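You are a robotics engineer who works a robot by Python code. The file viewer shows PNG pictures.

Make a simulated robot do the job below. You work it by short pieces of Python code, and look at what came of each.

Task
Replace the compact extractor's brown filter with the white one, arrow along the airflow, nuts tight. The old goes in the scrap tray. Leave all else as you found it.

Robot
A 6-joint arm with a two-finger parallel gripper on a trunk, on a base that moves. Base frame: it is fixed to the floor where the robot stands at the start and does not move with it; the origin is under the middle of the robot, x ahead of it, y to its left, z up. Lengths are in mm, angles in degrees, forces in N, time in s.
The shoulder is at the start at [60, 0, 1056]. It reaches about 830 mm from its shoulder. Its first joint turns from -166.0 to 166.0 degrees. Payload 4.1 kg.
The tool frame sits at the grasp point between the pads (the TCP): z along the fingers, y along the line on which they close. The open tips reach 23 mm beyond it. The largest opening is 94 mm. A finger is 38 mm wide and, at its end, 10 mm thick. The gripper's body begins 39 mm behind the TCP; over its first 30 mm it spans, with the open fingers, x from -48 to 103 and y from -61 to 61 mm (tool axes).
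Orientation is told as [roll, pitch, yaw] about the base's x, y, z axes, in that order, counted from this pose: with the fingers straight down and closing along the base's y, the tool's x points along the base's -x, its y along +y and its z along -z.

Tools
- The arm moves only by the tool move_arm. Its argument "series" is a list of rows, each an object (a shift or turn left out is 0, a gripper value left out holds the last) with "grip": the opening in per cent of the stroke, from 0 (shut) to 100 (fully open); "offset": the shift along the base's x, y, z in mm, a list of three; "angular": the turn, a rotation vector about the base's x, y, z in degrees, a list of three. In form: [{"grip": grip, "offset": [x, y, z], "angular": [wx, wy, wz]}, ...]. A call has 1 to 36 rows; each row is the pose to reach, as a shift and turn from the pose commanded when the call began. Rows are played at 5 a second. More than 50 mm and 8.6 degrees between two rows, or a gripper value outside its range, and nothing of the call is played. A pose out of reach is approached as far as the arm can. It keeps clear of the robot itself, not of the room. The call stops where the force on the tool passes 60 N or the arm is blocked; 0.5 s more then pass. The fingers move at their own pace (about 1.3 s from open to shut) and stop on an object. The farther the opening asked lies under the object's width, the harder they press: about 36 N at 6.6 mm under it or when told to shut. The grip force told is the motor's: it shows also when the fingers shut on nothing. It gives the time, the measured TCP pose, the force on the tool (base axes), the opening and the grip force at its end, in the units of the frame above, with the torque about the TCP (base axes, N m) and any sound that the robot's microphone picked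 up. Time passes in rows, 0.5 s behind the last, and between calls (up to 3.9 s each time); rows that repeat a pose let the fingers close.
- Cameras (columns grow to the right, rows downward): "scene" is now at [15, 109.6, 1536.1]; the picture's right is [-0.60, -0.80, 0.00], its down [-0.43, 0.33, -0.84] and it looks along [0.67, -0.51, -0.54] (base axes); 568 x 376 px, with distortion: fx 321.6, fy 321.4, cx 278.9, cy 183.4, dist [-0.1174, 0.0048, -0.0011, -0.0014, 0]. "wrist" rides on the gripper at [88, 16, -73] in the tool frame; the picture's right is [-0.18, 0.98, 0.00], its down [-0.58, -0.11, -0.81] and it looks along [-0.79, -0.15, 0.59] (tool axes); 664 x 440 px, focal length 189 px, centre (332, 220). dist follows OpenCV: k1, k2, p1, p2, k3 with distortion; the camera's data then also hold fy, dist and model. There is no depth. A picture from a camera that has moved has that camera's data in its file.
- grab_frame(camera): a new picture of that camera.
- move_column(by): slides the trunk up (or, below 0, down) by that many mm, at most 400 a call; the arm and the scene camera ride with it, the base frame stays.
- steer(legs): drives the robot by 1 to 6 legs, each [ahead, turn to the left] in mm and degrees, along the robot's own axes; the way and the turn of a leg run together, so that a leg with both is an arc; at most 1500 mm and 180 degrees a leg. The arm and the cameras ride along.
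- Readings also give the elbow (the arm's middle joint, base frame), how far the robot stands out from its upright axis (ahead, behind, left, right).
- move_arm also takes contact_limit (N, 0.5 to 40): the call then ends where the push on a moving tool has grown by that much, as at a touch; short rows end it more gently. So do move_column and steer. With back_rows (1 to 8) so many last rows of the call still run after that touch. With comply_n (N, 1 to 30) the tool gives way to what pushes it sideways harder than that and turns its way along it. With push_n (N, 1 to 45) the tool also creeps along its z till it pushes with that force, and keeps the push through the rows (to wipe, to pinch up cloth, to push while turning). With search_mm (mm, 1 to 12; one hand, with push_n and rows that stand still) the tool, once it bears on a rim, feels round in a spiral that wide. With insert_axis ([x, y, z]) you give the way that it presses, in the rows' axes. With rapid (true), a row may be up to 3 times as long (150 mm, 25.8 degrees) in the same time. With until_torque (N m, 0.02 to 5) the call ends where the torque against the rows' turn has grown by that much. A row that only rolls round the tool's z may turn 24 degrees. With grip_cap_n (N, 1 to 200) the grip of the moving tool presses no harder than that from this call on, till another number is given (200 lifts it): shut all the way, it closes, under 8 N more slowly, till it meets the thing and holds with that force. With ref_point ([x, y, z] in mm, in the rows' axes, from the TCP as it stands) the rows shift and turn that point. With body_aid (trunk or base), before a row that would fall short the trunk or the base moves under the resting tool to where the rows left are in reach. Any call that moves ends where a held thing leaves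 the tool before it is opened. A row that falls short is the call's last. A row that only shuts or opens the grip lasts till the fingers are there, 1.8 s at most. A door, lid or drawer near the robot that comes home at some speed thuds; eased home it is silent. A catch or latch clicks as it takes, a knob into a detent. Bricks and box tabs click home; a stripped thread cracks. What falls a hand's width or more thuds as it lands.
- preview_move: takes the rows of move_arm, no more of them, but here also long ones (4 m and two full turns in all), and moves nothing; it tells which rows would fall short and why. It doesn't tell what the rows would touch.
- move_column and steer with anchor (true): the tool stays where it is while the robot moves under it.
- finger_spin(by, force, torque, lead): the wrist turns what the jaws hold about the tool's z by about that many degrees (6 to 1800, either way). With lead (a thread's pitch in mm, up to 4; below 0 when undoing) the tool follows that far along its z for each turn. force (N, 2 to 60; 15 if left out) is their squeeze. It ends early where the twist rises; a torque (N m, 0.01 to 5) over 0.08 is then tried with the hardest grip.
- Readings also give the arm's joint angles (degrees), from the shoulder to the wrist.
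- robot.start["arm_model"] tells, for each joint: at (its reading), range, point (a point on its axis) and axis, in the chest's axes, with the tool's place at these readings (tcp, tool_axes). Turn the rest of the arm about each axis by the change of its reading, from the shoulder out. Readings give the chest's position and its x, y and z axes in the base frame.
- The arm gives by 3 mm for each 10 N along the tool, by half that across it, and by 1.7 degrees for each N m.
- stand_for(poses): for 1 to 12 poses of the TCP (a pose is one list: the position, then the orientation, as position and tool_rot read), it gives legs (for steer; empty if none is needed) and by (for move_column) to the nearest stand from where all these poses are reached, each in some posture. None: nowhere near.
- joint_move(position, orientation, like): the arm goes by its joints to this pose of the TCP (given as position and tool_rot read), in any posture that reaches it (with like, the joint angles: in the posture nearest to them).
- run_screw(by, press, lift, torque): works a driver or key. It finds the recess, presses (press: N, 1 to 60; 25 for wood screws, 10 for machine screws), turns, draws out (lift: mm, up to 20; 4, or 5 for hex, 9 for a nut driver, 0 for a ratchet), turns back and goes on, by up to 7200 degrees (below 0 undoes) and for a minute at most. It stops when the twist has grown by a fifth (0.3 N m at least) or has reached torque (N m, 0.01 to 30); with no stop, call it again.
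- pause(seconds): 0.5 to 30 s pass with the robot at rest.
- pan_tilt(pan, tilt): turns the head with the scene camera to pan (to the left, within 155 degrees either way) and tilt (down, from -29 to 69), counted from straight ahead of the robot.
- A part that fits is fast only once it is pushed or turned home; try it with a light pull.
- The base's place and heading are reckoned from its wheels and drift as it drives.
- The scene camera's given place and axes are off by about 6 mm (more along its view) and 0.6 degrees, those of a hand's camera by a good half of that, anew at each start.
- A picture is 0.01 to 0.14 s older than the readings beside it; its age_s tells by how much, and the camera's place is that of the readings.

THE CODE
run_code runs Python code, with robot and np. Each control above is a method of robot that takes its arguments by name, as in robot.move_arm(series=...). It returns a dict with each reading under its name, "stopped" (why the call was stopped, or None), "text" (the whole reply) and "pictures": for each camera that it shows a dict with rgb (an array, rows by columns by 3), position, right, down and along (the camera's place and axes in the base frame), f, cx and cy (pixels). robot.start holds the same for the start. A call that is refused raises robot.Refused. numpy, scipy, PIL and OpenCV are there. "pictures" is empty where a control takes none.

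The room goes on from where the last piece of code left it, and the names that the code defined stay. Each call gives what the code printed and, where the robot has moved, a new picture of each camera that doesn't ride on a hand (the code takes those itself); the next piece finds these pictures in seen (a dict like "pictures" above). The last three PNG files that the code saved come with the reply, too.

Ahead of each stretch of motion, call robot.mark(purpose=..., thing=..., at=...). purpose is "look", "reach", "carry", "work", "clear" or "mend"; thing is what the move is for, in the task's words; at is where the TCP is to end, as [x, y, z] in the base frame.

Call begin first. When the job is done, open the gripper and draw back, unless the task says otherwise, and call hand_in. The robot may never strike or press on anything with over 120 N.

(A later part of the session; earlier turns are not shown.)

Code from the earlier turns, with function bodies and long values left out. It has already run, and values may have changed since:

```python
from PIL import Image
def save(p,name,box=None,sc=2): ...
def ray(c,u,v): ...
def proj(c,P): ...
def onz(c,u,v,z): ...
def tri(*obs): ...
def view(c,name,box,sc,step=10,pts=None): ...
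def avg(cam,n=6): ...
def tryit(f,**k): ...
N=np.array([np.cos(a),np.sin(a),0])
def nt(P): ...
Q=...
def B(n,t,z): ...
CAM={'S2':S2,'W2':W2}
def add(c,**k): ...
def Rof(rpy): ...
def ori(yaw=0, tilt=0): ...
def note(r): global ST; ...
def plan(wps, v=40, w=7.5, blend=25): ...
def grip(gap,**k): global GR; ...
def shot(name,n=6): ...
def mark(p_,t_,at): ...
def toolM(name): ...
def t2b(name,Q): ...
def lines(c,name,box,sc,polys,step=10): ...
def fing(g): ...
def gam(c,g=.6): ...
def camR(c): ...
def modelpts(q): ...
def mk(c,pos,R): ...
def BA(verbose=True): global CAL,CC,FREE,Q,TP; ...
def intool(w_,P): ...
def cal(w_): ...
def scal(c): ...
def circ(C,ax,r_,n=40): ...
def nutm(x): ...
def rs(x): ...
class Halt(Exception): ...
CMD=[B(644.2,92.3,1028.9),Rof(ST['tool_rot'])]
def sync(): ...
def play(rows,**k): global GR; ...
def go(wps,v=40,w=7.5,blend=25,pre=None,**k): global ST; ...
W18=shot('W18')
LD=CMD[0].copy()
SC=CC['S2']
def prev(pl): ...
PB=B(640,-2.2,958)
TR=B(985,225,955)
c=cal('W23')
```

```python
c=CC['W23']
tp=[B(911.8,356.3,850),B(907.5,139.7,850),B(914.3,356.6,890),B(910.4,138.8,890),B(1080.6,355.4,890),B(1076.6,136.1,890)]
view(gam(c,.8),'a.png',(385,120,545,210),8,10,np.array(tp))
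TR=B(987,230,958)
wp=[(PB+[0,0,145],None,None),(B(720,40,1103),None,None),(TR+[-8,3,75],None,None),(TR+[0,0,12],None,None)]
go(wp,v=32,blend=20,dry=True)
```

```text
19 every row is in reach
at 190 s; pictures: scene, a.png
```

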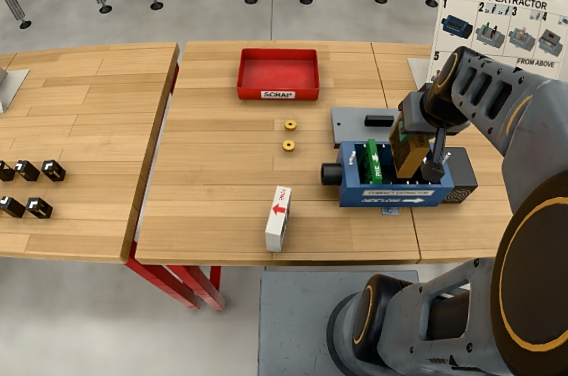

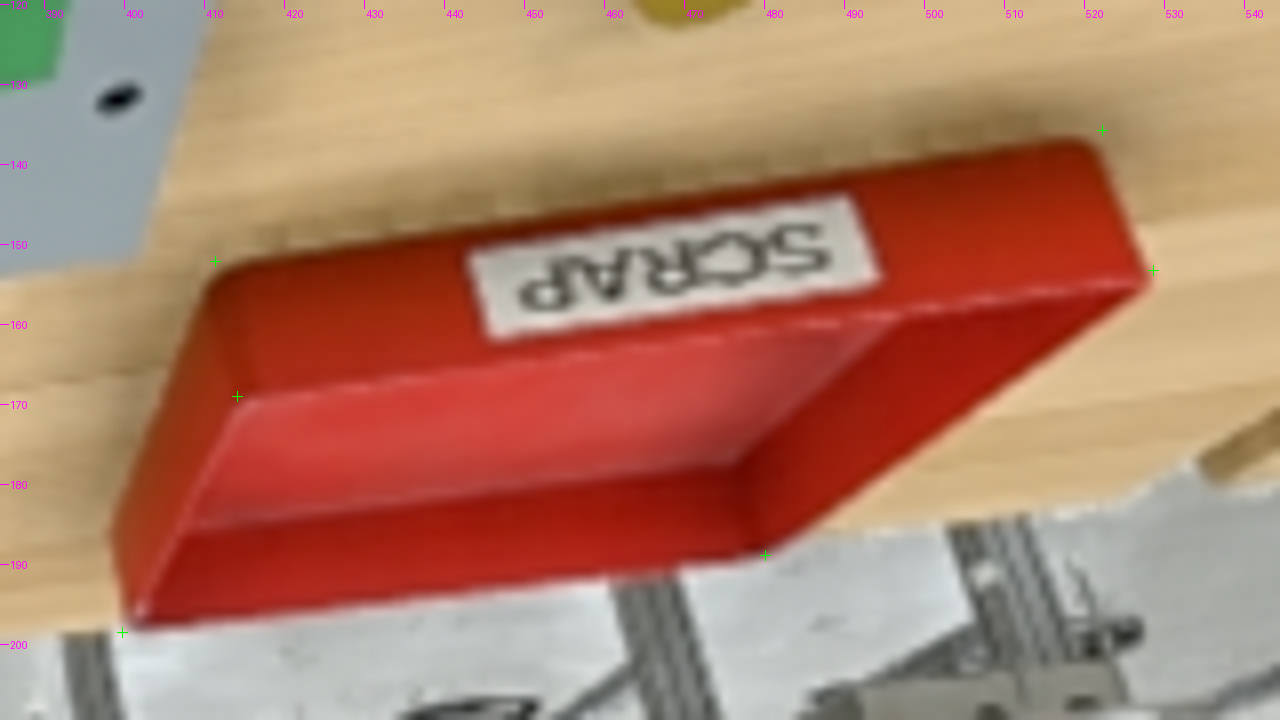

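```python
mark('carry','brown filter',TR)
go(wp,v=32,blend=20)
r=go([(TR+[0,0,-10],None,None)],v=3.5,contact_limit=3)
W24=shot('W24');c=cal('W24');save(gam(c,.8),'a.png')
```

```text
t 194.3 nt [986.8 230.1 969.6] rot [0.1, -19.9, -24.8] F [-0.3  0.4 -0.8] Tq [-0.01, -0.04, 0.0] gap 27.6 20.7 stop None j [-13.9, 62.5, 0.0, 38.9, -5.3, 59.3, 15.6]
    ["joints allow a turn about the tool's z of: [150.0, -180.0]"]
    cmd [987. 230. 970.]
t 196.6 nt [986.3 229.  950.7] rot [-0.1, -20.0, -24.9] F [-0.3 -0.  -0.3] Tq [-0.02, -0.02, 0.02] gap 27.6 20.6 stop stopped in row 9: the force on the tool changed by as much as was asked; the commanded pose now lies on the row's line, as far along as the tool got j [-13.9, 63.3, 0.0, 40.7, -5.5, 56.7, 15.9]
    ["joints allow a turn about the tool's z of: [150.0, -180.0]", "stopped in row 9: the force on the tool changed by as much as was asked; the commanded pose now lies on the row's line, as far along as the tool got"]
    cmd [986.4 229.4 950.6]
at 197 s; pictures: scene, a.png
```

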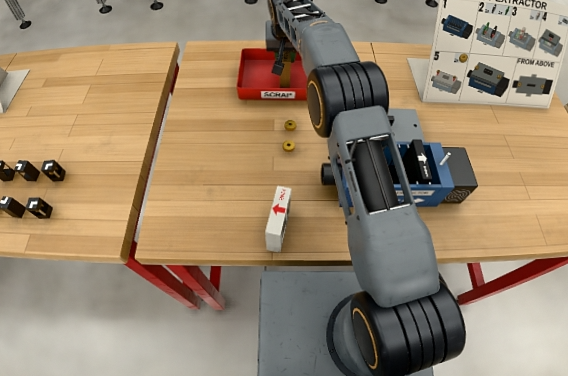

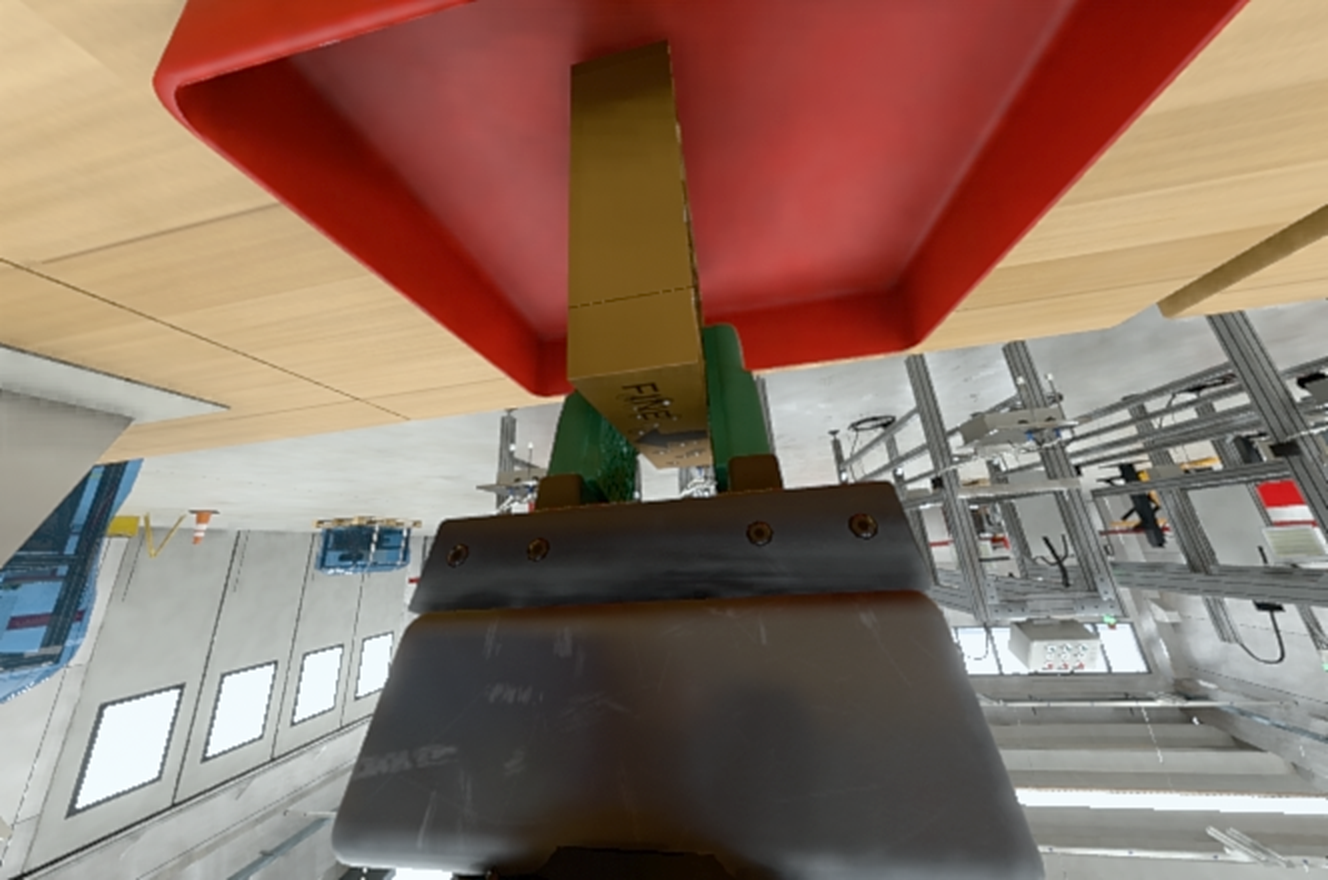

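```python
CMD[0]=B(987,230,950.6);CMD[1]=ori(0,20)
wc=[onz(SC,u,v,948) for u,v in[(264.3,231.5),(279.6,235),(276.6,184.8),(291,187.8)]];PW=np.mean(wc,0);print(nt(PW))
print(prev([(CMD[0]+[0,0,50],ori(0,20)),(PW+[0,0,50],ori(-12.4)),(PW,ori(-12.4)),(PW+[0,0,160],ori(-12.4)),(B(600,130,1110),ori(-100)),(B(644,-2,1110),ori(-179.9))]))
mark('clear','brown filter',CMD[0]+[0,0,50])
grip(44)
mark('reach','white filter',PW)
p0=CMD[0].copy()
wp=[(p0+[0,0,55]-N*12,None,None),(PW+[0,0,70]+N*30,ori(-12.4),46),(PW+[0,0,50],None,None)]
go(wp,v=36,pre=[5],dry=True)
go(wp,v=36,pre=[5])
W25=shot('W25');c=cal('W25');view(gam(c,1.2),'a.png',(240,40,440,230),6,10,np.array(wc))
S25=avg('scene');view(gam(S25,.7),'b.png',(330,125,470,215),9)
```

```text
[533.1 242.6 948. ]
every row is in reach
t 197.3 nt [986.4 229.  950.5] rot [-0.1, -20.0, -24.9] F [-0.  -0.7  0.2] Tq [0.02, 0.0, 0.01] gap 43.6 0.2 stop None j [-13.9, 63.3, 0.0, 40.7, -5.5, 56.7, 15.9]
    ['mean force: [-0.1, -0.18, 0.15]', "joints allow a turn about the tool's z of: [150.0, -180.0]"]
17 every row is in reach
t 201.1 nt [ 531.8  240.8 1000.1] rot [0.0, 0.1, -37.5] F [ 0.7 -1.  -0.2] Tq [-0.01, 0.0, 0.0] gap 46.5 0.1 stop None j [-36.6, -7.6, 0.0, 138.6, 0.2, 49.1, 49.0]
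    ["joints allow a turn about the tool's z of: [120.0, -220.0]"]
    cmd [533.1 242.6 998. ]
at 201 s; pictures: scene, a.png, b.png
```

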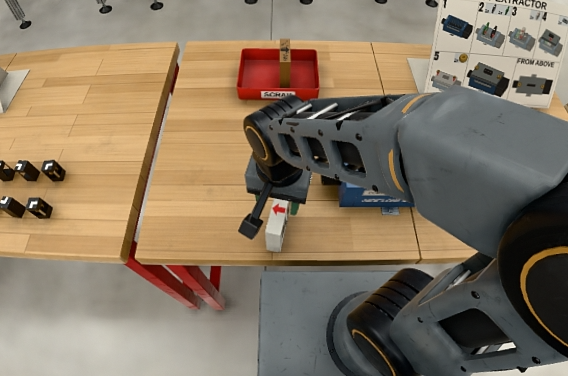

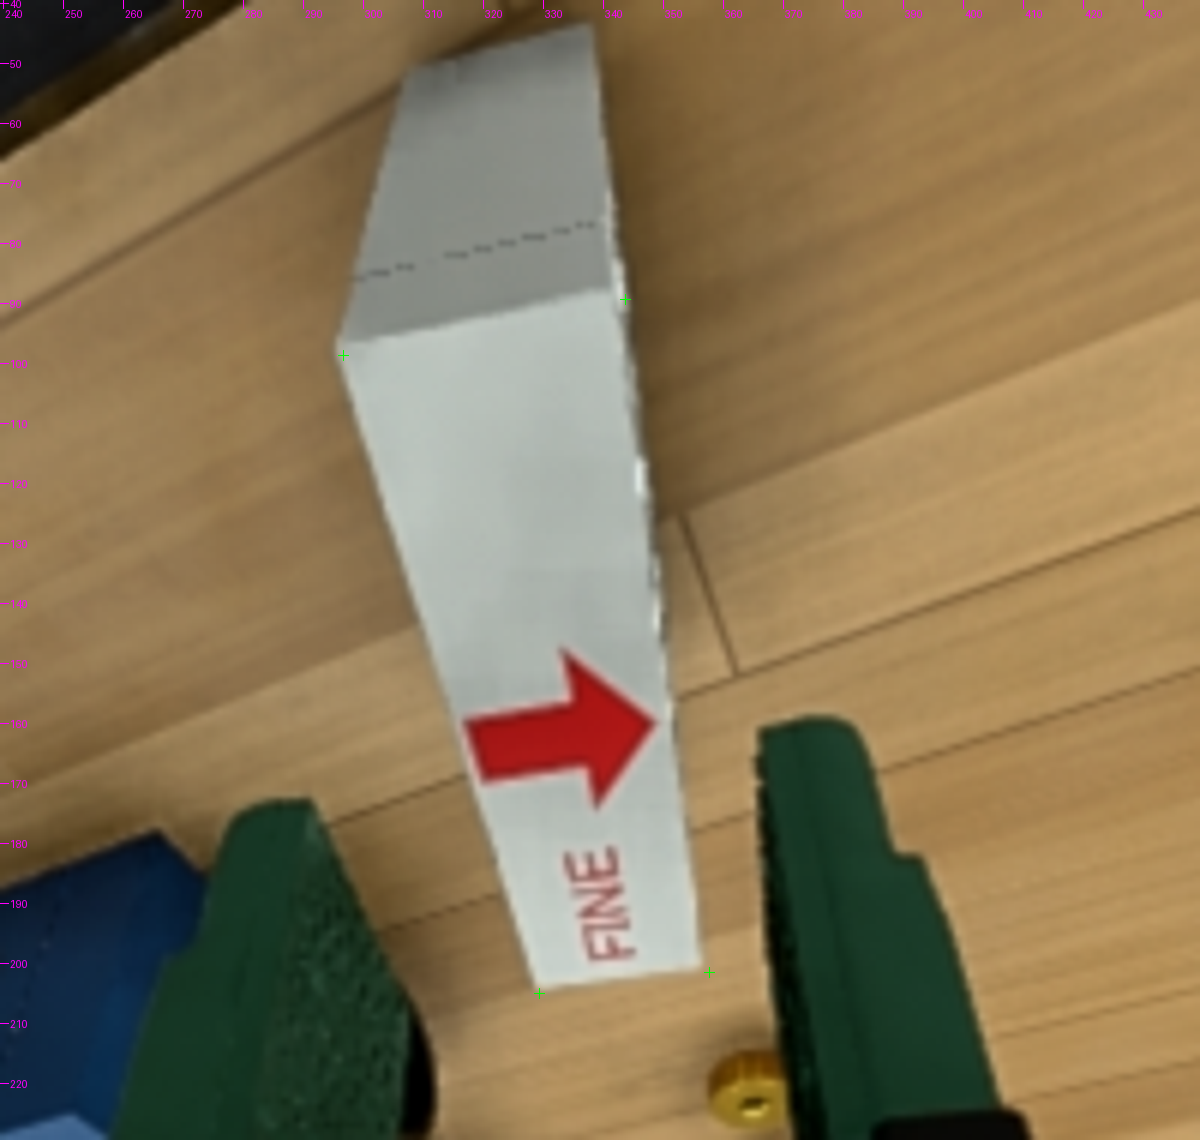

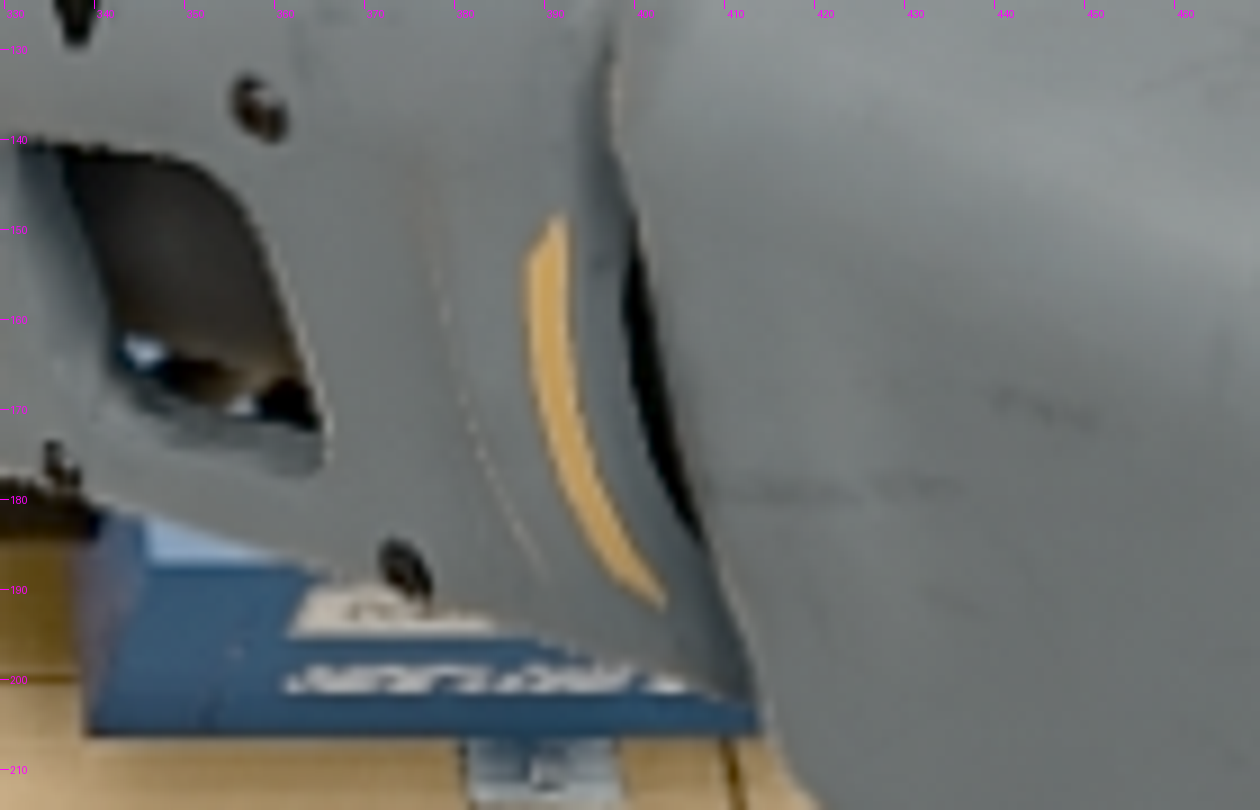

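```python
c=CC['W25']
wuv=[(342,87.2),(295.6,96.7),(356.6,200.3),(328.8,204.4)]
for z in(946,948,950):
    q=np.array([nt(onz(c,u,v,z)) for u,v in wuv]);d=(q[2]+q[3]-q[0]-q[1])/2
    print(z,q.mean(0),np.linalg.norm(d),np.degrees(np.arctan2(d[1],d[0])),np.linalg.norm(q[0]-q[1]),np.linalg.norm(q[2]-q[3]),q[:2,:2].tolist())
print(nt(onz(c,338.4,43,850)),nt(onz(c,307,51.8,850)))
```

```text
946 [532.98 241.7  946.  ] 100.63946790399866 -12.510282372884934 28.35507009337128 28.71236667361297 [[487.1, 266.4], [480.6, 238.8]]
948 [531.62 242.27 948.  ] 99.00164140053441 -12.51311453520456 27.94279871451678 28.202482160263866 [[486.5, 266.6], [480.1, 239.4]]
950 [530.2  242.88 950.  ] 97.42346996489093 -12.53837614251497 27.433191575170415 27.711549938608638 [[485.8, 266.8], [479.5, 240.1]]
[486.3 266.9 850. ] [480.5 238.6 850. ]
at 201 s; pictures: none, as the robot has not moved
```

```python
PW=B(531.9,242.2,948)
go([(PW+[0,0,30],ori(-12.5),None),(PW,None,None)],v=15,blend=8)
grip(0,grip_cap_n=22)
W26=shot('W26');c=cal('W26');view(gam(c,1.1),'a.png',(240,40,440,260),5.5,10)
```

```text
t 202.6 nt [531.4 242.  949.3] rot [0.0, 0.2, -37.5] F [0.4 0.5 0.3] Tq [-0.03, 0.0, 0.01] gap 46.5 0.1 stop None j [-36.8, -0.1, 0.0, 141.9, 0.3, 38.4, 49.0]
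    ["joints allow a turn about the tool's z of: [120.0, -220.0]"]
    cmd [531.9 242.2 948. ]
t 204.0 nt [531.4 241.6 949.2] rot [0.0, -0.1, -37.3] F [0.1 0.4 1.4] Tq [0.07, 0.0, -0.05] gap 27.7 21.1 stop None j [-37.0, -0.3, 0.0, 142.1, -0.1, 38.0, 49.4]
    ['mean force: [0.06, -0.06, -0.02]', "joints allow a turn about the tool's z of: [120.0, -220.0]"]
at 204 s; pictures: scene, a.png
```

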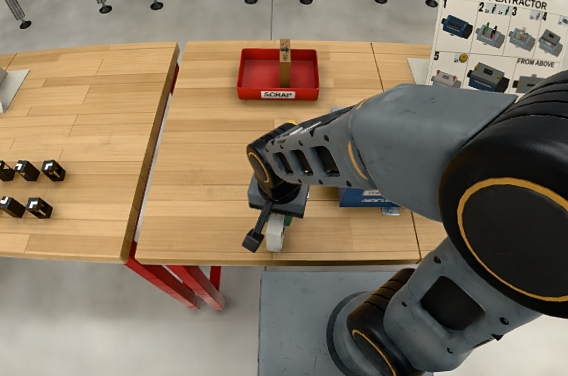

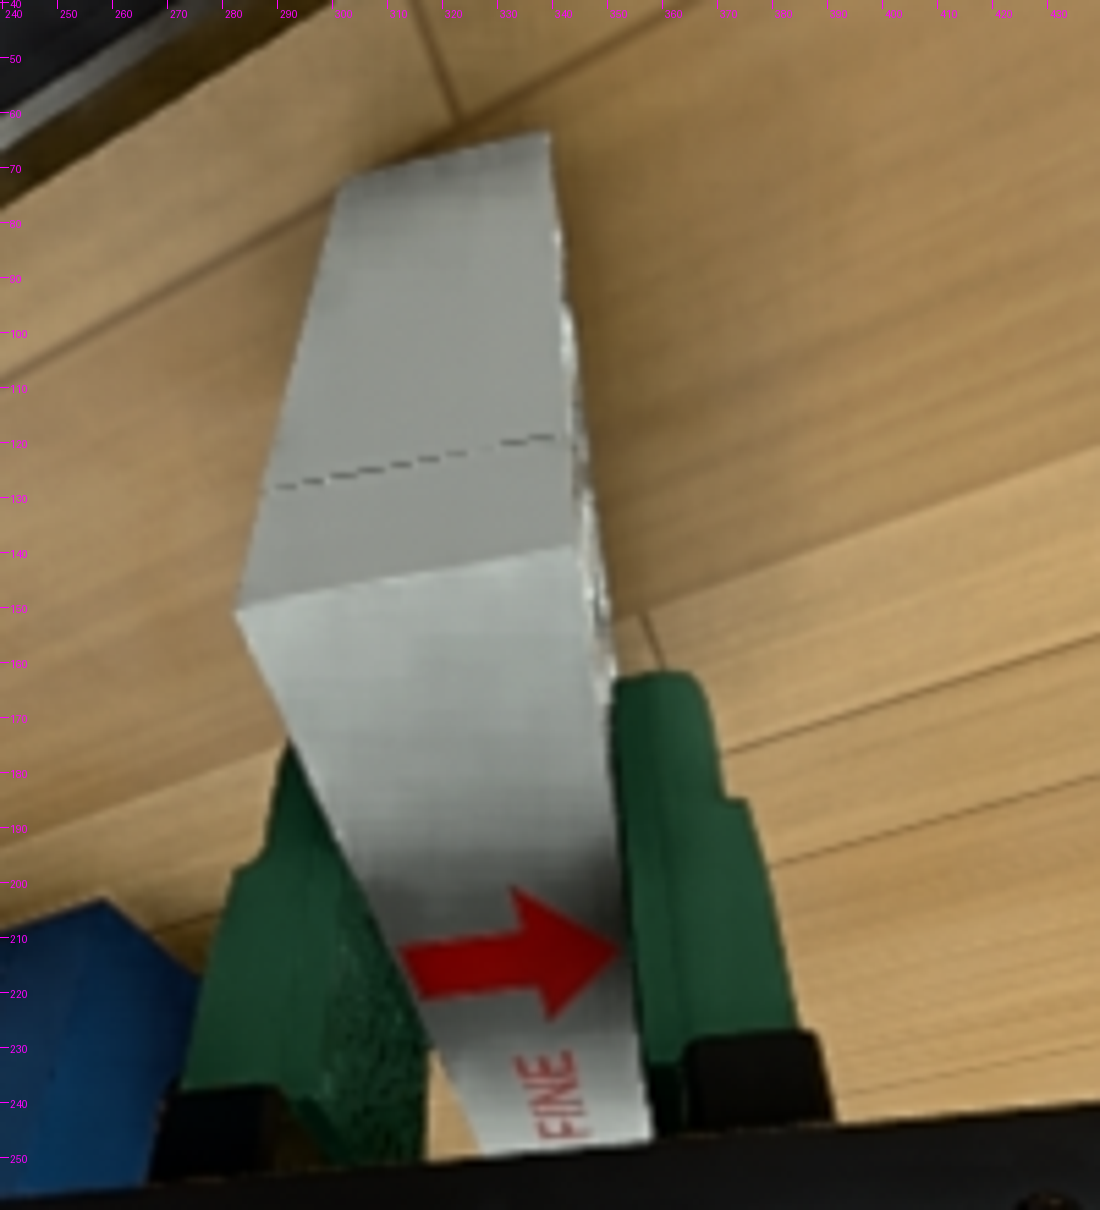

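```python
PS=B(643.9,-2.3,958.5);Rs=ori(-179.85)
mark('carry','white filter',PS)
wp=[(PW+[0,0,145]+N*15,ori(-65),None),(B(590,150,1108),ori(-110),None),(PS+[0,0,148],Rs,None),(PS+[0,0,88],None,None)]
go(wp,v=26,w=7.8,blend=18,pre=[4,12],dry=True)
go(wp,v=26,w=7.8,blend=18,pre=[4,12])
W27=shot('W27');c=cal('W27');view(gam(c,.7),'a.png',(150,0,510,220),3.7,20,np.array([FREE[k] for k in FREE if k[:3] in('low','stu')]))
view(gam(c,.7),'b.png',(280,35,365,100),14)
S27=avg('scene');view(gam(S27,.7),'c.png',(330,105,470,215),9)
```

```text
28 every row is in reach
t 210.1 nt [ 643.4   -3.2 1048.1] rot [0.0, -0.2, 155.2] F [-0.4  0.2 -0.7] Tq [0.0, 0.0, -0.02] gap 27.7 20.7 stop None j [13.8, -0.5, 0.0, 121.8, 0.0, 58.9, 166.1]
    ["joints allow a turn about the tool's z of: [0.0, -330.0]"]
    cmd [ 643.9   -2.3 1046.5]
at 210 s; pictures: scene, a.png, b.png, c.png
```

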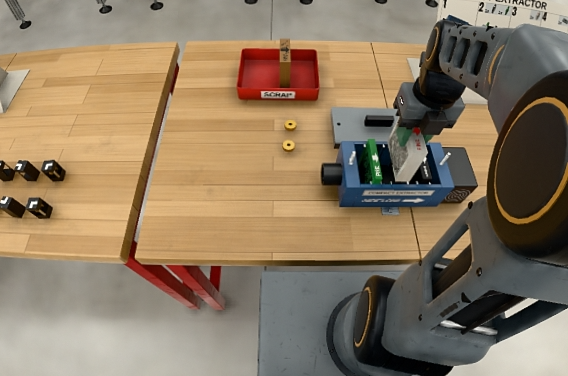

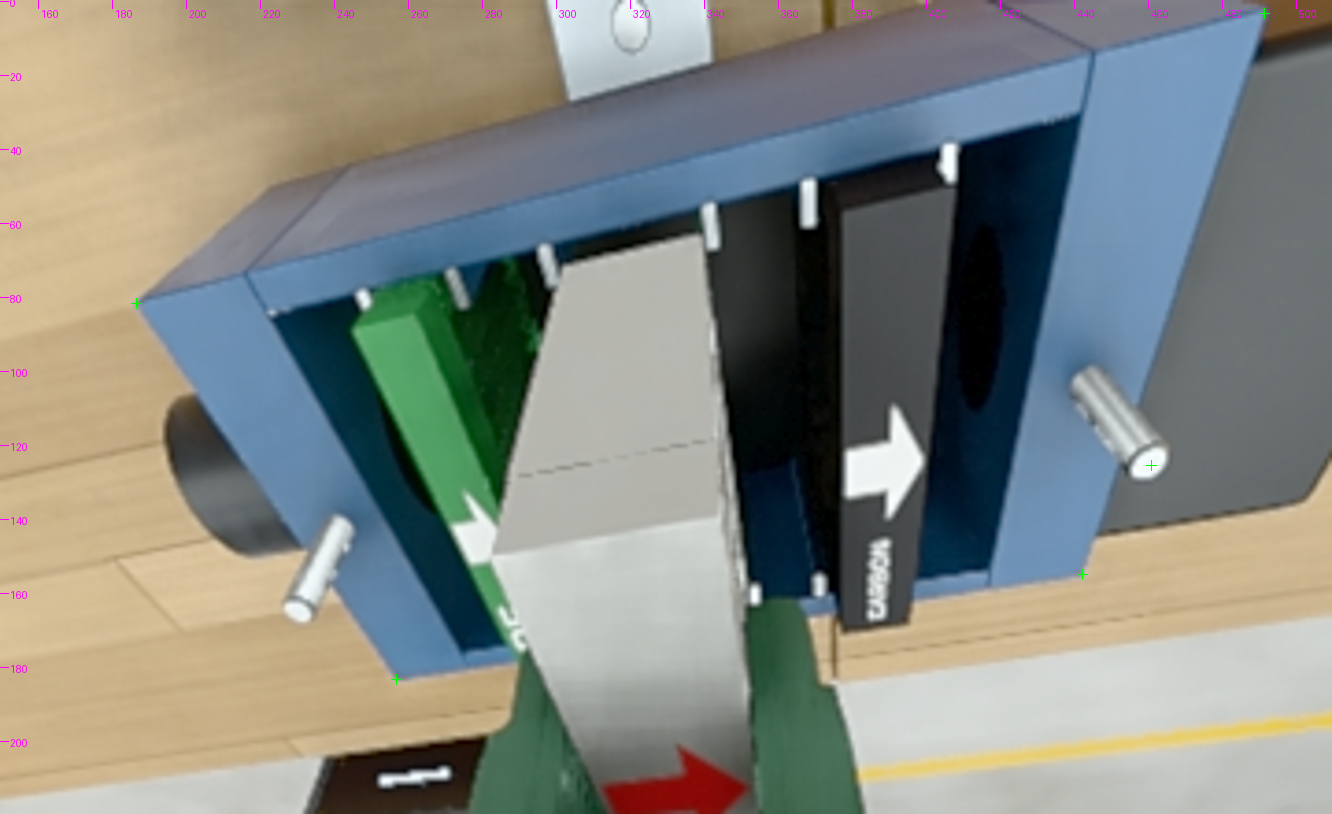

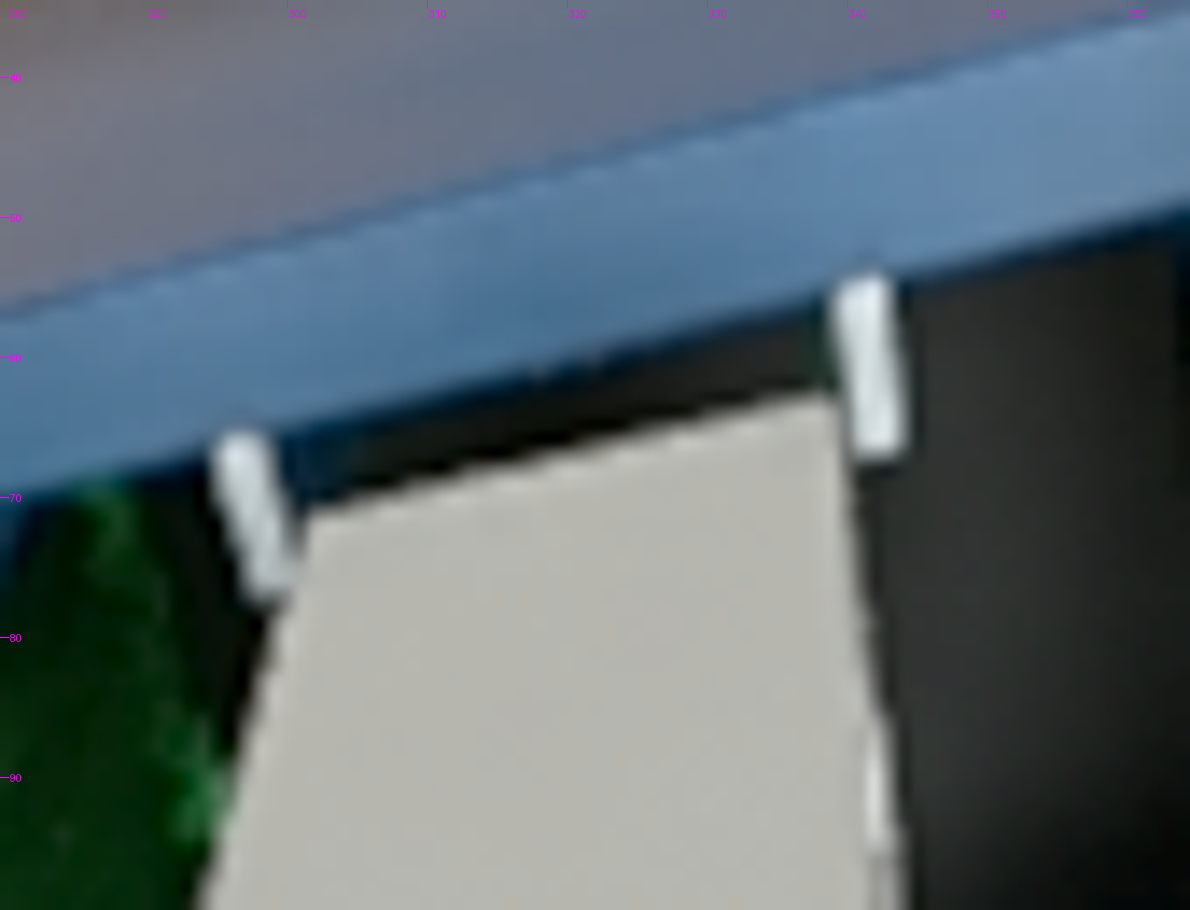

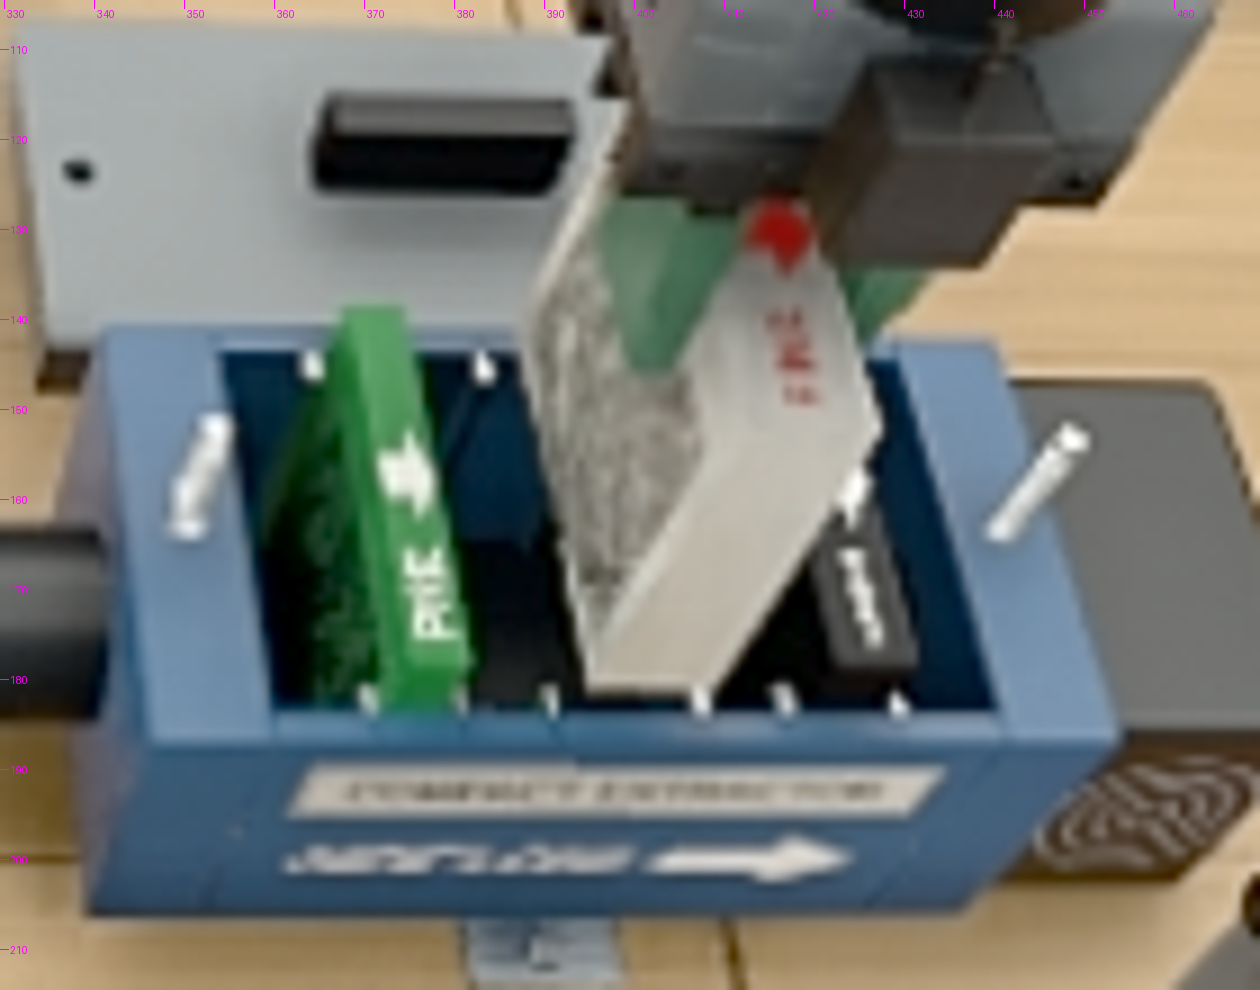

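```python
add('W27',lowBL=(186.6,81),lowFL=(256.8,183.5),lowFR=(442,154.6),studR=(460,123.9),studL=(229.9,164.4))
CAM['S27']=S27;add('S27',studL=(353.7,152),lowFL=(346.2,187),lowBL=(340.7,140.8))
BA()
c=CC['W27'];SC=CC['S2'];zf=TP['W27'][0][2]-(TP['W26'][0][2]-Q['zb']);print(zf,nt(TP['W27'][0]))
print('filter',nt(onz(c,301.4,71.2,zf)),nt(onz(c,339.4,62.3,zf)))
zr=Q['zlow']
print('ribs inner',nt(onz(c,298.5,65,zr)),nt(onz(c,338.9,54.8,zr)),'wall',nt(onz(c,320,59.8,zr)))
print('scene filter',nt(onz(SC,394.7,181.3,zf)),nt(onz(SC,408.5,181.4,zf)),'ribs',nt(onz(SC,390.5,182,zr)),nt(onz(SC,407.3,182.3,zr)),'wall',nt(onz(SC,399,183.6,zr)))
```

```text
cal [  5.88   0.56  -0.69  -0.21  -0.05   0.27   7.46 -11.93  -4.82   0.02
  -0.37  -0.19] 
sd [0.25 0.21 0.55 0.08 0.08 0.07 3.35 2.94 2.63 0.27 0.29 0.14]
{'cn': (643.6, 0.2), 'ct': (-4.5, 0.2), 'psi': (0.2, 0.1), 'a': (112.6, 0.2), 'b': (57.2, 0.1), 'zl': (964.8, 0.6), 'zlow': (937.7, 0.6), 'zb': (849.4, 0.9), 's': (99.0, 0.2), 'zn': (980.6, 0.6), 'ha': (33.9, 0.2), 'hb': (6.6, 0.2), 'zh': (991.4, 0.7), 'fw': (18.2, 0.2), 'ft': (-28.6, 0.5), 'fz': (22.8, 0.5)}
rms 0.3751701840840425 [('hFL', 'S2', [1.4, -0.3]), ('f1', 'W2', [-0.5, 1.3]), ('n-1', 'W3', [1.1, -0.3]), ('t1', 'W3', [-1.6, 0.4])]
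tabL [566.3  15.3 850.9]
tabR [566.5 -25.2 851.5]
arr [586.2 -75.1 880.8]
studR [ 644.2 -103.   975.9]
studL [644.   94.  976.3]
Traceback (most recent call last):
  File "code52", line 5, in <module>
    c=CC['W27'];SC=CC['S2'];zf=TP['W27'][0][2]-(TP['W26'][0][2]-Q['zb']);print(zf,nt(TP['W27'][0]))
                                                ~~^^^^^^^
KeyError: 'W26'
at 210 s; pictures: none, as the robot has not moved
```

```python
cal('W26')
c=CC['W27'];SC=CC['S2'];zf=TP['W27'][0][2]-(TP['W26'][0][2]-Q['zb']);print(zf,nt(TP['W27'][0]))
print('filter',nt(onz(c,301.4,71.2,zf)),nt(onz(c,339.4,62.3,zf)))
zr=Q['zlow']
print('ribs inner',nt(onz(c,298.5,65,zr)),nt(onz(c,338.9,54.8,zr)),'wall',nt(onz(c,320,59.8,zr)))
print('scene filter',nt(onz(SC,394.7,181.3,zf)),nt(onz(SC,408.5,181.4,zf)),'ribs',nt(onz(SC,390.5,182,zr)),nt(onz(SC,407.3,182.3,zr)),'wall',nt(onz(SC,399,183.6,zr)))
```

```text
947.5547278408662 [ 643.7   -2.5 1047.1]
filter [691.9  11.9 947.6] [691.8 -16.9 947.6]
ribs inner [693.5  14.7 937.7] [693.7 -17.  937.7] wall [693.5  -2.4 937.7]
scene filter [594.1  10.9 947.6] [593.9 -17.6 947.6] ribs [598.2  15.9 937.7] [597.6 -19.3 937.7] wall [594.5  -1.2 937.7]
at 210 s; pictures: none, as the robot has not moved
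```

```python
c1=cal('W21')
print(nt(onz(c1,310,67.6,zr)),nt(onz(c1,279.8,73.5,zr)),nt(onz(c1,340.6,58.3,zr)))
print([nt(onz(c1,u,v,956.5)) for u,v in[(340,92.7),(283.2,104.8)]])
c1=cal('W25');print([nt(onz(c1,u,v,947.3)) for u,v in wuv])
print('front wall from W27',nt(onz(c,400,155.6,zr)),nt(onz(c,280,175.3,zr)),'front rib',nt(onz(c,351.8,160,zr)))
c1=cal('W26');print(intool('W26',onz(c1,339.3,63.3,Q['zb'])),intool('W26',onz(c1,343.8,138.7,947.3)),intool('W27',onz(c,339.4,62.3,zf)))
```

```text
[594.9  -1.7 937.7] [594.2 -17.6 937.7] [594.   14.  937.7]
[array([596.2,  11.9, 956.5]), array([596.1, -16.5, 956.5])]
[array([486.7, 266.5, 947.3]), array([480.3, 239.2, 947.3]), array([583.3, 245.2, 947.3]), array([578. , 217.3, 947.3])]
front wall from W27 [594.1 -71.  937.7] [592.7  73.2 937.7] front rib [598.5 -17.  937.7]
[47.86 14.3  99.41] [47.24 13.65  1.52] [48.44 14.46 99.33]
at 210 s; pictures: none, as the robot has not moved
```

```python
PS=B(644.2,-1.2,958.5)
r=go([(PS+[0,0,82],None,None),(PS+[0,0,-6],None,None)],v=5,blend=3,contact_limit=6)
W28=shot('W28');c=cal('W28');view(gam(c,.7),'a.png',(120,20,560,260),3,20)
S28=avg('scene');view(gam(S28,.7),'c.png',(330,105,470,215),9)
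```

```text
t 214.7 nt [643.6  -2.6 959. ] rot [-0.1, -0.1, 155.2] F [ 0.2 -1.1  0.4] Tq [0.0, -0.06, 0.0] gap 27.7 21.0 stop stopped in row 21: the force on the tool changed by as much as was asked; the commanded pose now lies on the row's line, as far along as the tool got j [13.7, 9.1, 0.0, 128.1, 0.1, 42.9, 166.1]
    ["joints allow a turn about the tool's z of: [0.0, -330.0]", "stopped in row 21: the force on the tool changed by as much as was asked; the commanded pose now lies on the row's line, as far along as the tool got"]
    cmd [644.5  -2.  958.6]
at 215 s; pictures: scene, a.png, c.png
```

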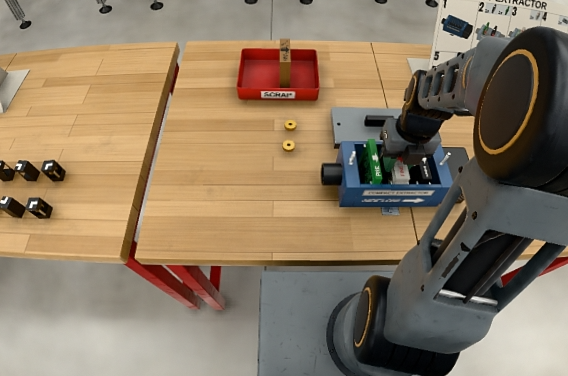

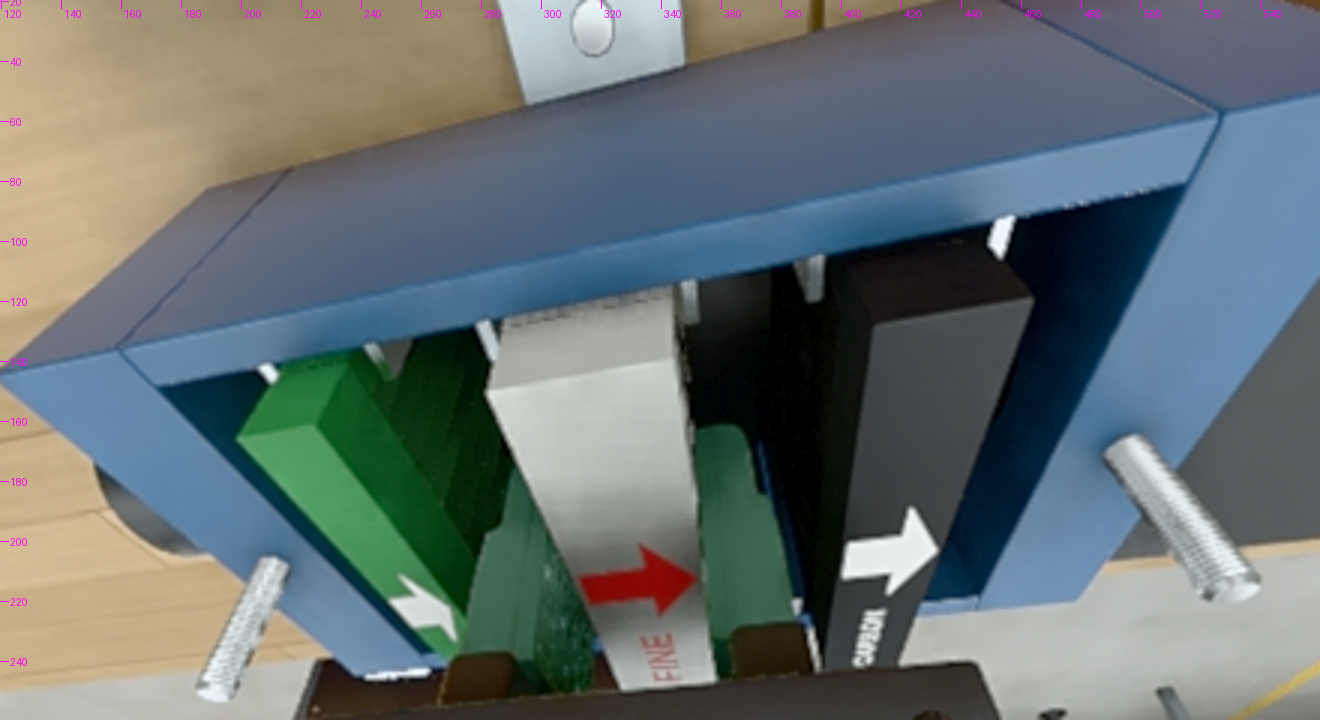

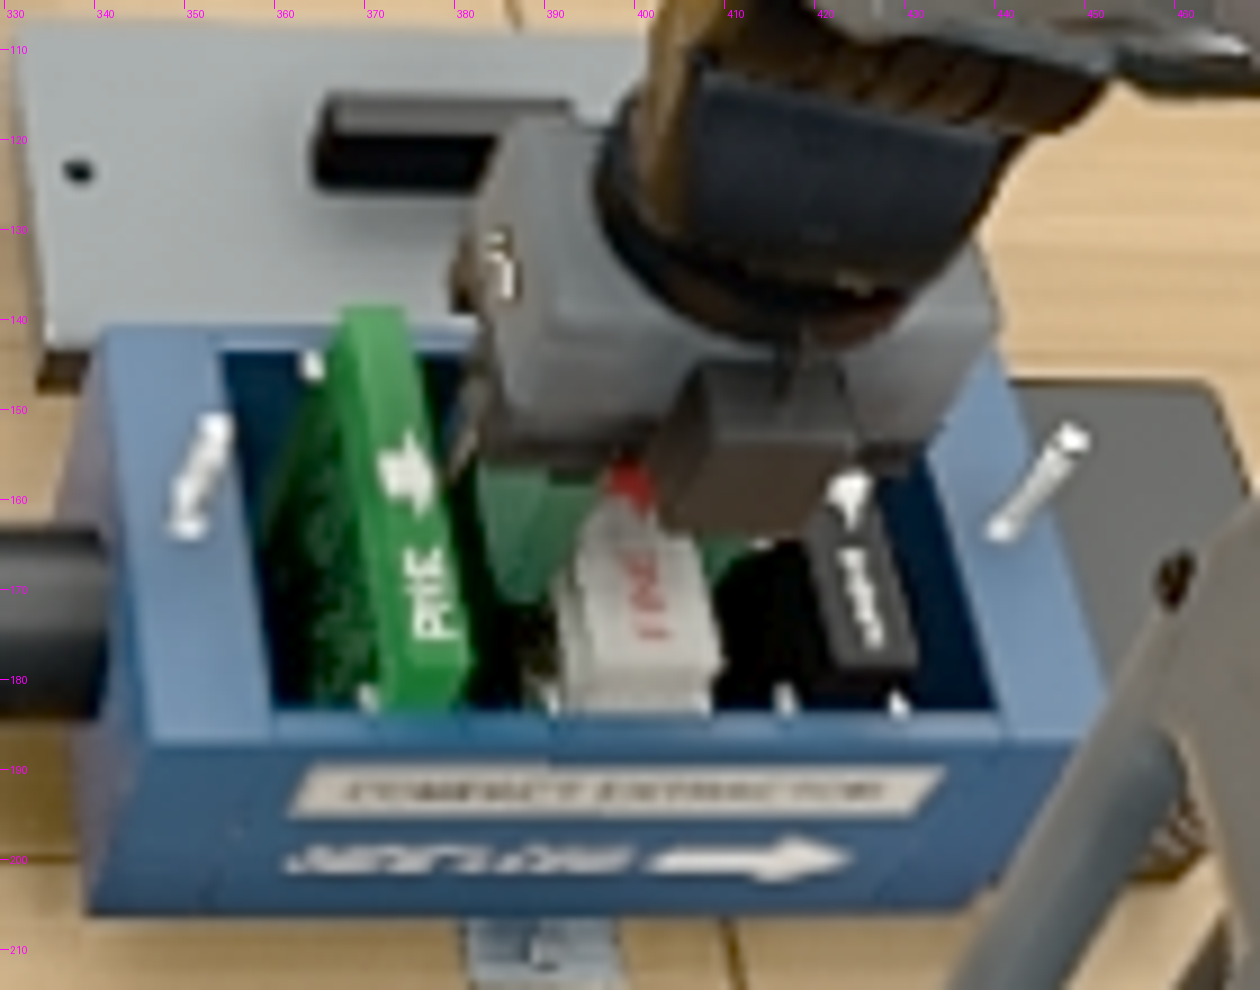

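```python
add('W28',studR=(532,215.2),studL=(191.7,249.8))
CMD[0]=B(644.2,-1.2,958.6);CMD[1]=Rs
mark('clear','white filter',CMD[0]+[0,0,55])
grip(40)
LD=B(803.7,-5.5,903.2)
mark('reach','lid handle',LD)
go([(CMD[0]+[0,0,60],None,None),(B(790,-5,1018),ori(-100),36),(LD+[0,0,70],ori(-90),None),(LD+[0,0,34],None,None)],v=30,pre=[5])
W29=shot('W29');c=cal('W29');view(gam(c,.8),'a.png',(180,0,520,260),4,20)
view(gam(c,.8),'b.png',(295,110,375,245),8,10)
```

```text
t 215.5 nt [643.5  -2.5 958.9] rot [-0.1, -0.1, 155.2] F [-0.1 -0.7 -0.6] Tq [0.0, 0.0, 0.01] gap 40.5 0.1 stop None j [13.7, 9.1, 0.0, 128.2, 0.1, 42.9, 166.1]
    ['mean force: [-0.18, 0.19, 0.05]', "joints allow a turn about the tool's z of: [0.0, -330.0]"]
t 219.8 nt [803.2  -6.8 936.2] rot [0.3, -0.1, -115.0] F [ 0.5  0.1 -1. ] Tq [0.0, 0.01, 0.03] gap 37.8 0.0 stop None j [9.8, 34.9, 0.0, 92.9, -0.1, 52.0, 80.2]
    ["joints allow a turn about the tool's z of: [90.0, -250.0]"]
    cmd [803.7  -5.5 937.2]
at 220 s; pictures: scene, a.png, b.png
```

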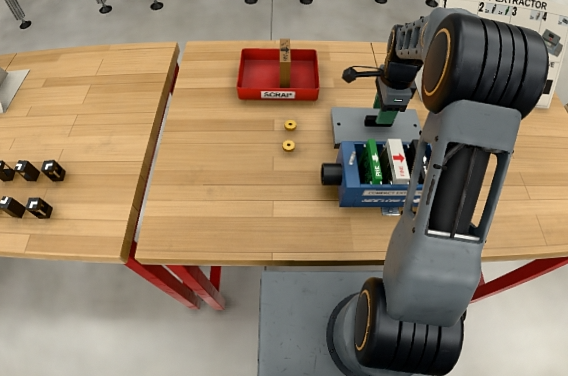

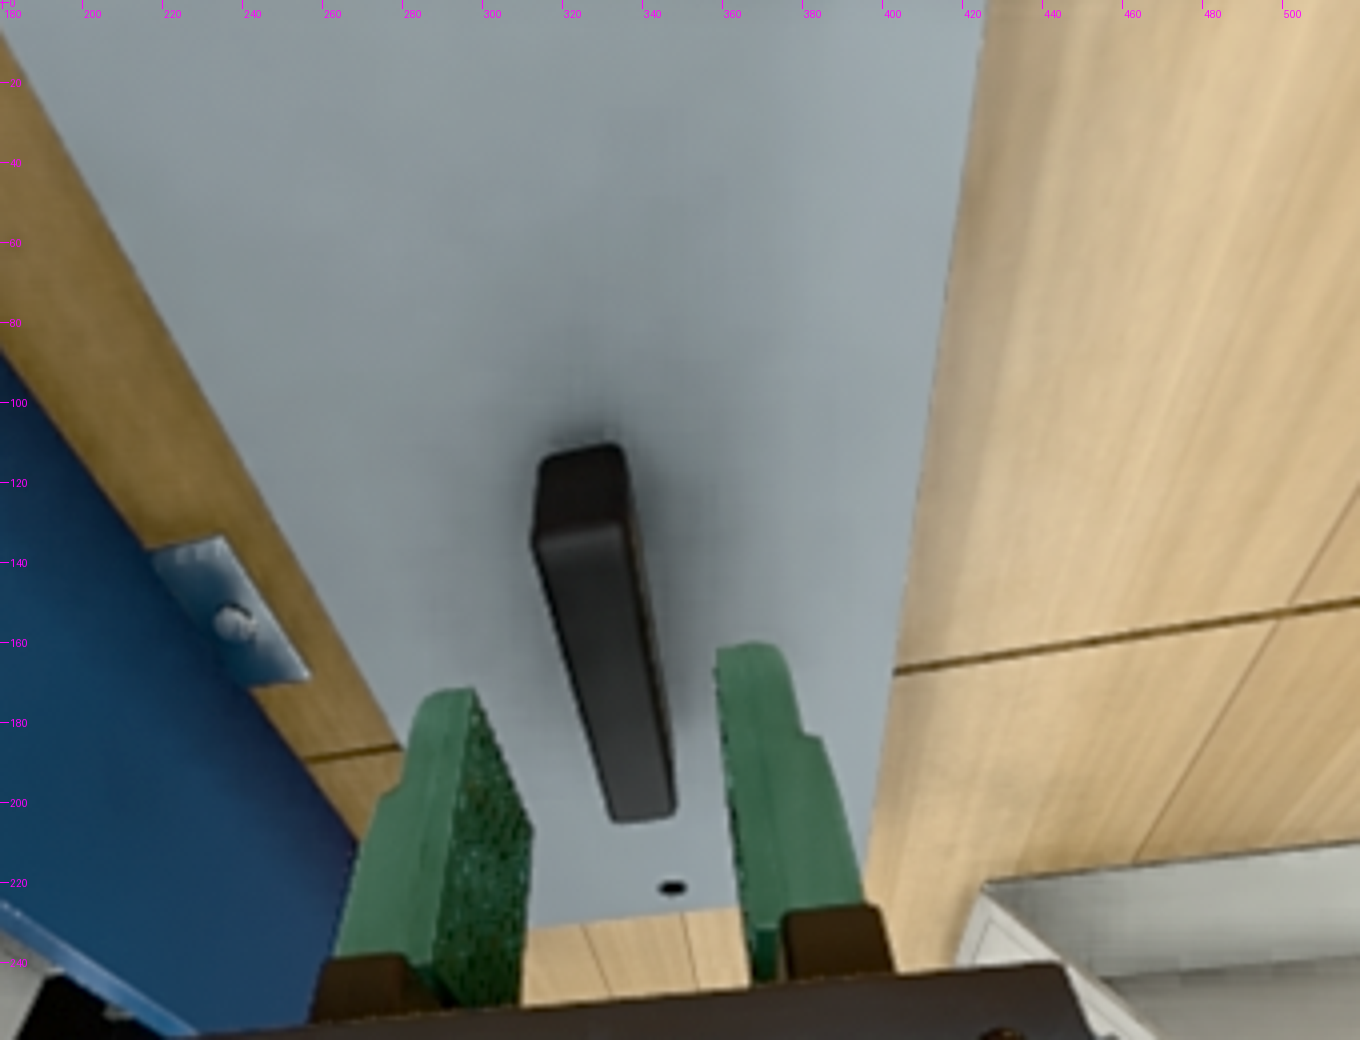

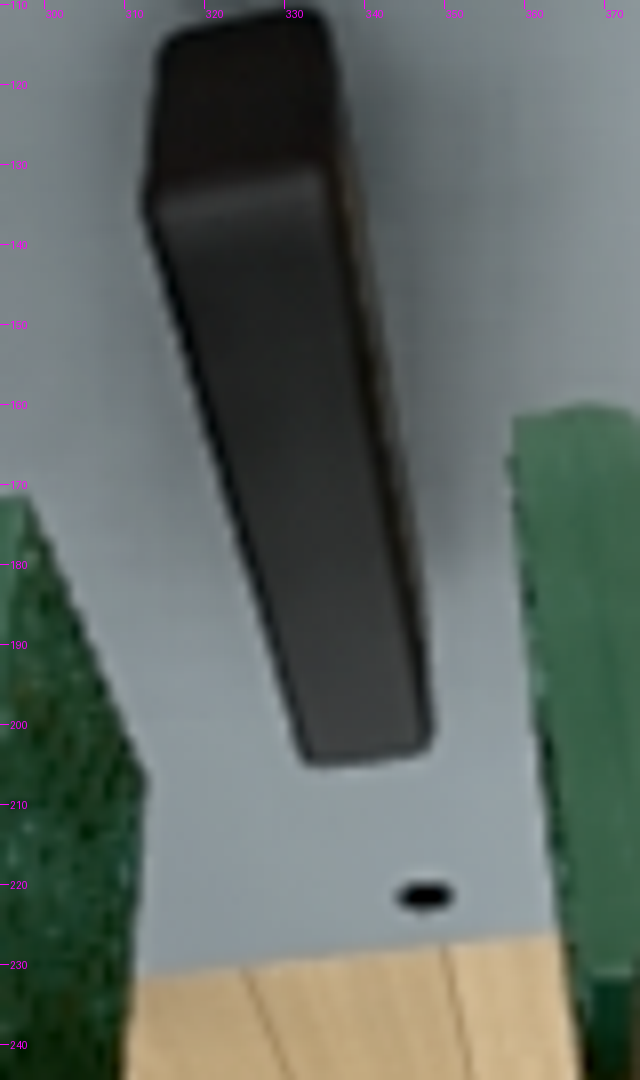

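```python
BA(False)
c1=cal('W17');c=cal('W29');cal('W18');cal('W20');dz=TP['W18'][0][2]-TP['W20'][0][2];print(dz,nt(TP['W18'][0]),nt(TP['W20'][0]))
print(nt(onz(c1,322,117.6,Q['zl'])),nt(onz(c1,338,209.8,Q['zh'])))
print(nt(onz(c,324.7,111.8,Q['zl']-dz)),nt(onz(c,340.4,204.8,Q['zh']-dz)),nt(onz(c,347.7,221.5,Q['zl']-dz)))
print(nt(FREE['studL']),nt(FREE['studR']),Q['psi'])
go([(LD,None,None)],v=14)
grip(0,grip_cap_n=30)
W30=shot('W30');c=cal('W30')
def pair(a,b,name,box,sc,g=.7):
    view(gam(a,g),'t1.png',box,sc);view(gam(b,g),'t2.png',box,sc);i1,i2=Image.open('t1.png'),Image.open('t2.png')
    im=Image.new('RGB',(i1.width*2,i1.height));im.paste(i1,(0,0));im.paste(i2,(i1.width,0));import os;os.remove('t1.png');os.remove('t2.png');im.save(name)
pair(W18,W30,'a.png',(290,130,370,250),8)
```

```text
89.73000169602733 [642.5  -5.3 992.9] [803.6  -5.7 903.2]
[644.  -38.2 964.7] [644.2  28.6 991.3]
[804.3  27.9 875. ] [803.9 -39.1 901.6] [ 804.  -102.8  875. ]
[643.5  93.9 975.5] [ 644.3 -103.1  975.7] 0.1573184005037688
t 221.0 nt [803.1  -6.  903.5] rot [0.2, -0.1, -115.1] F [ 0.   0.4 -0.1] Tq [0.0, 0.03, -0.02] gap 37.8 0.0 stop None j [9.7, 38.2, 0.0, 93.9, -0.1, 47.8, 80.2]
    ["joints allow a turn about the tool's z of: [90.0, -250.0]"]
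    cmd [803.7  -5.5 903.2]
t 222.4 nt [803.4  -5.9 903.7] rot [0.2, -0.1, -115.1] F [ 0.6 -0.4 -0.2] Tq [0.01, 0.0, 0.0] gap 15.8 29.1 stop None j [9.7, 38.2, 0.0, 93.8, -0.1, 47.8, 80.2]
    ['mean force: [0.29, -0.16, 0.05]', "joints allow a turn about the tool's z of: [90.0, -250.0]"]
at 222 s; pictures: scene, a.png
```

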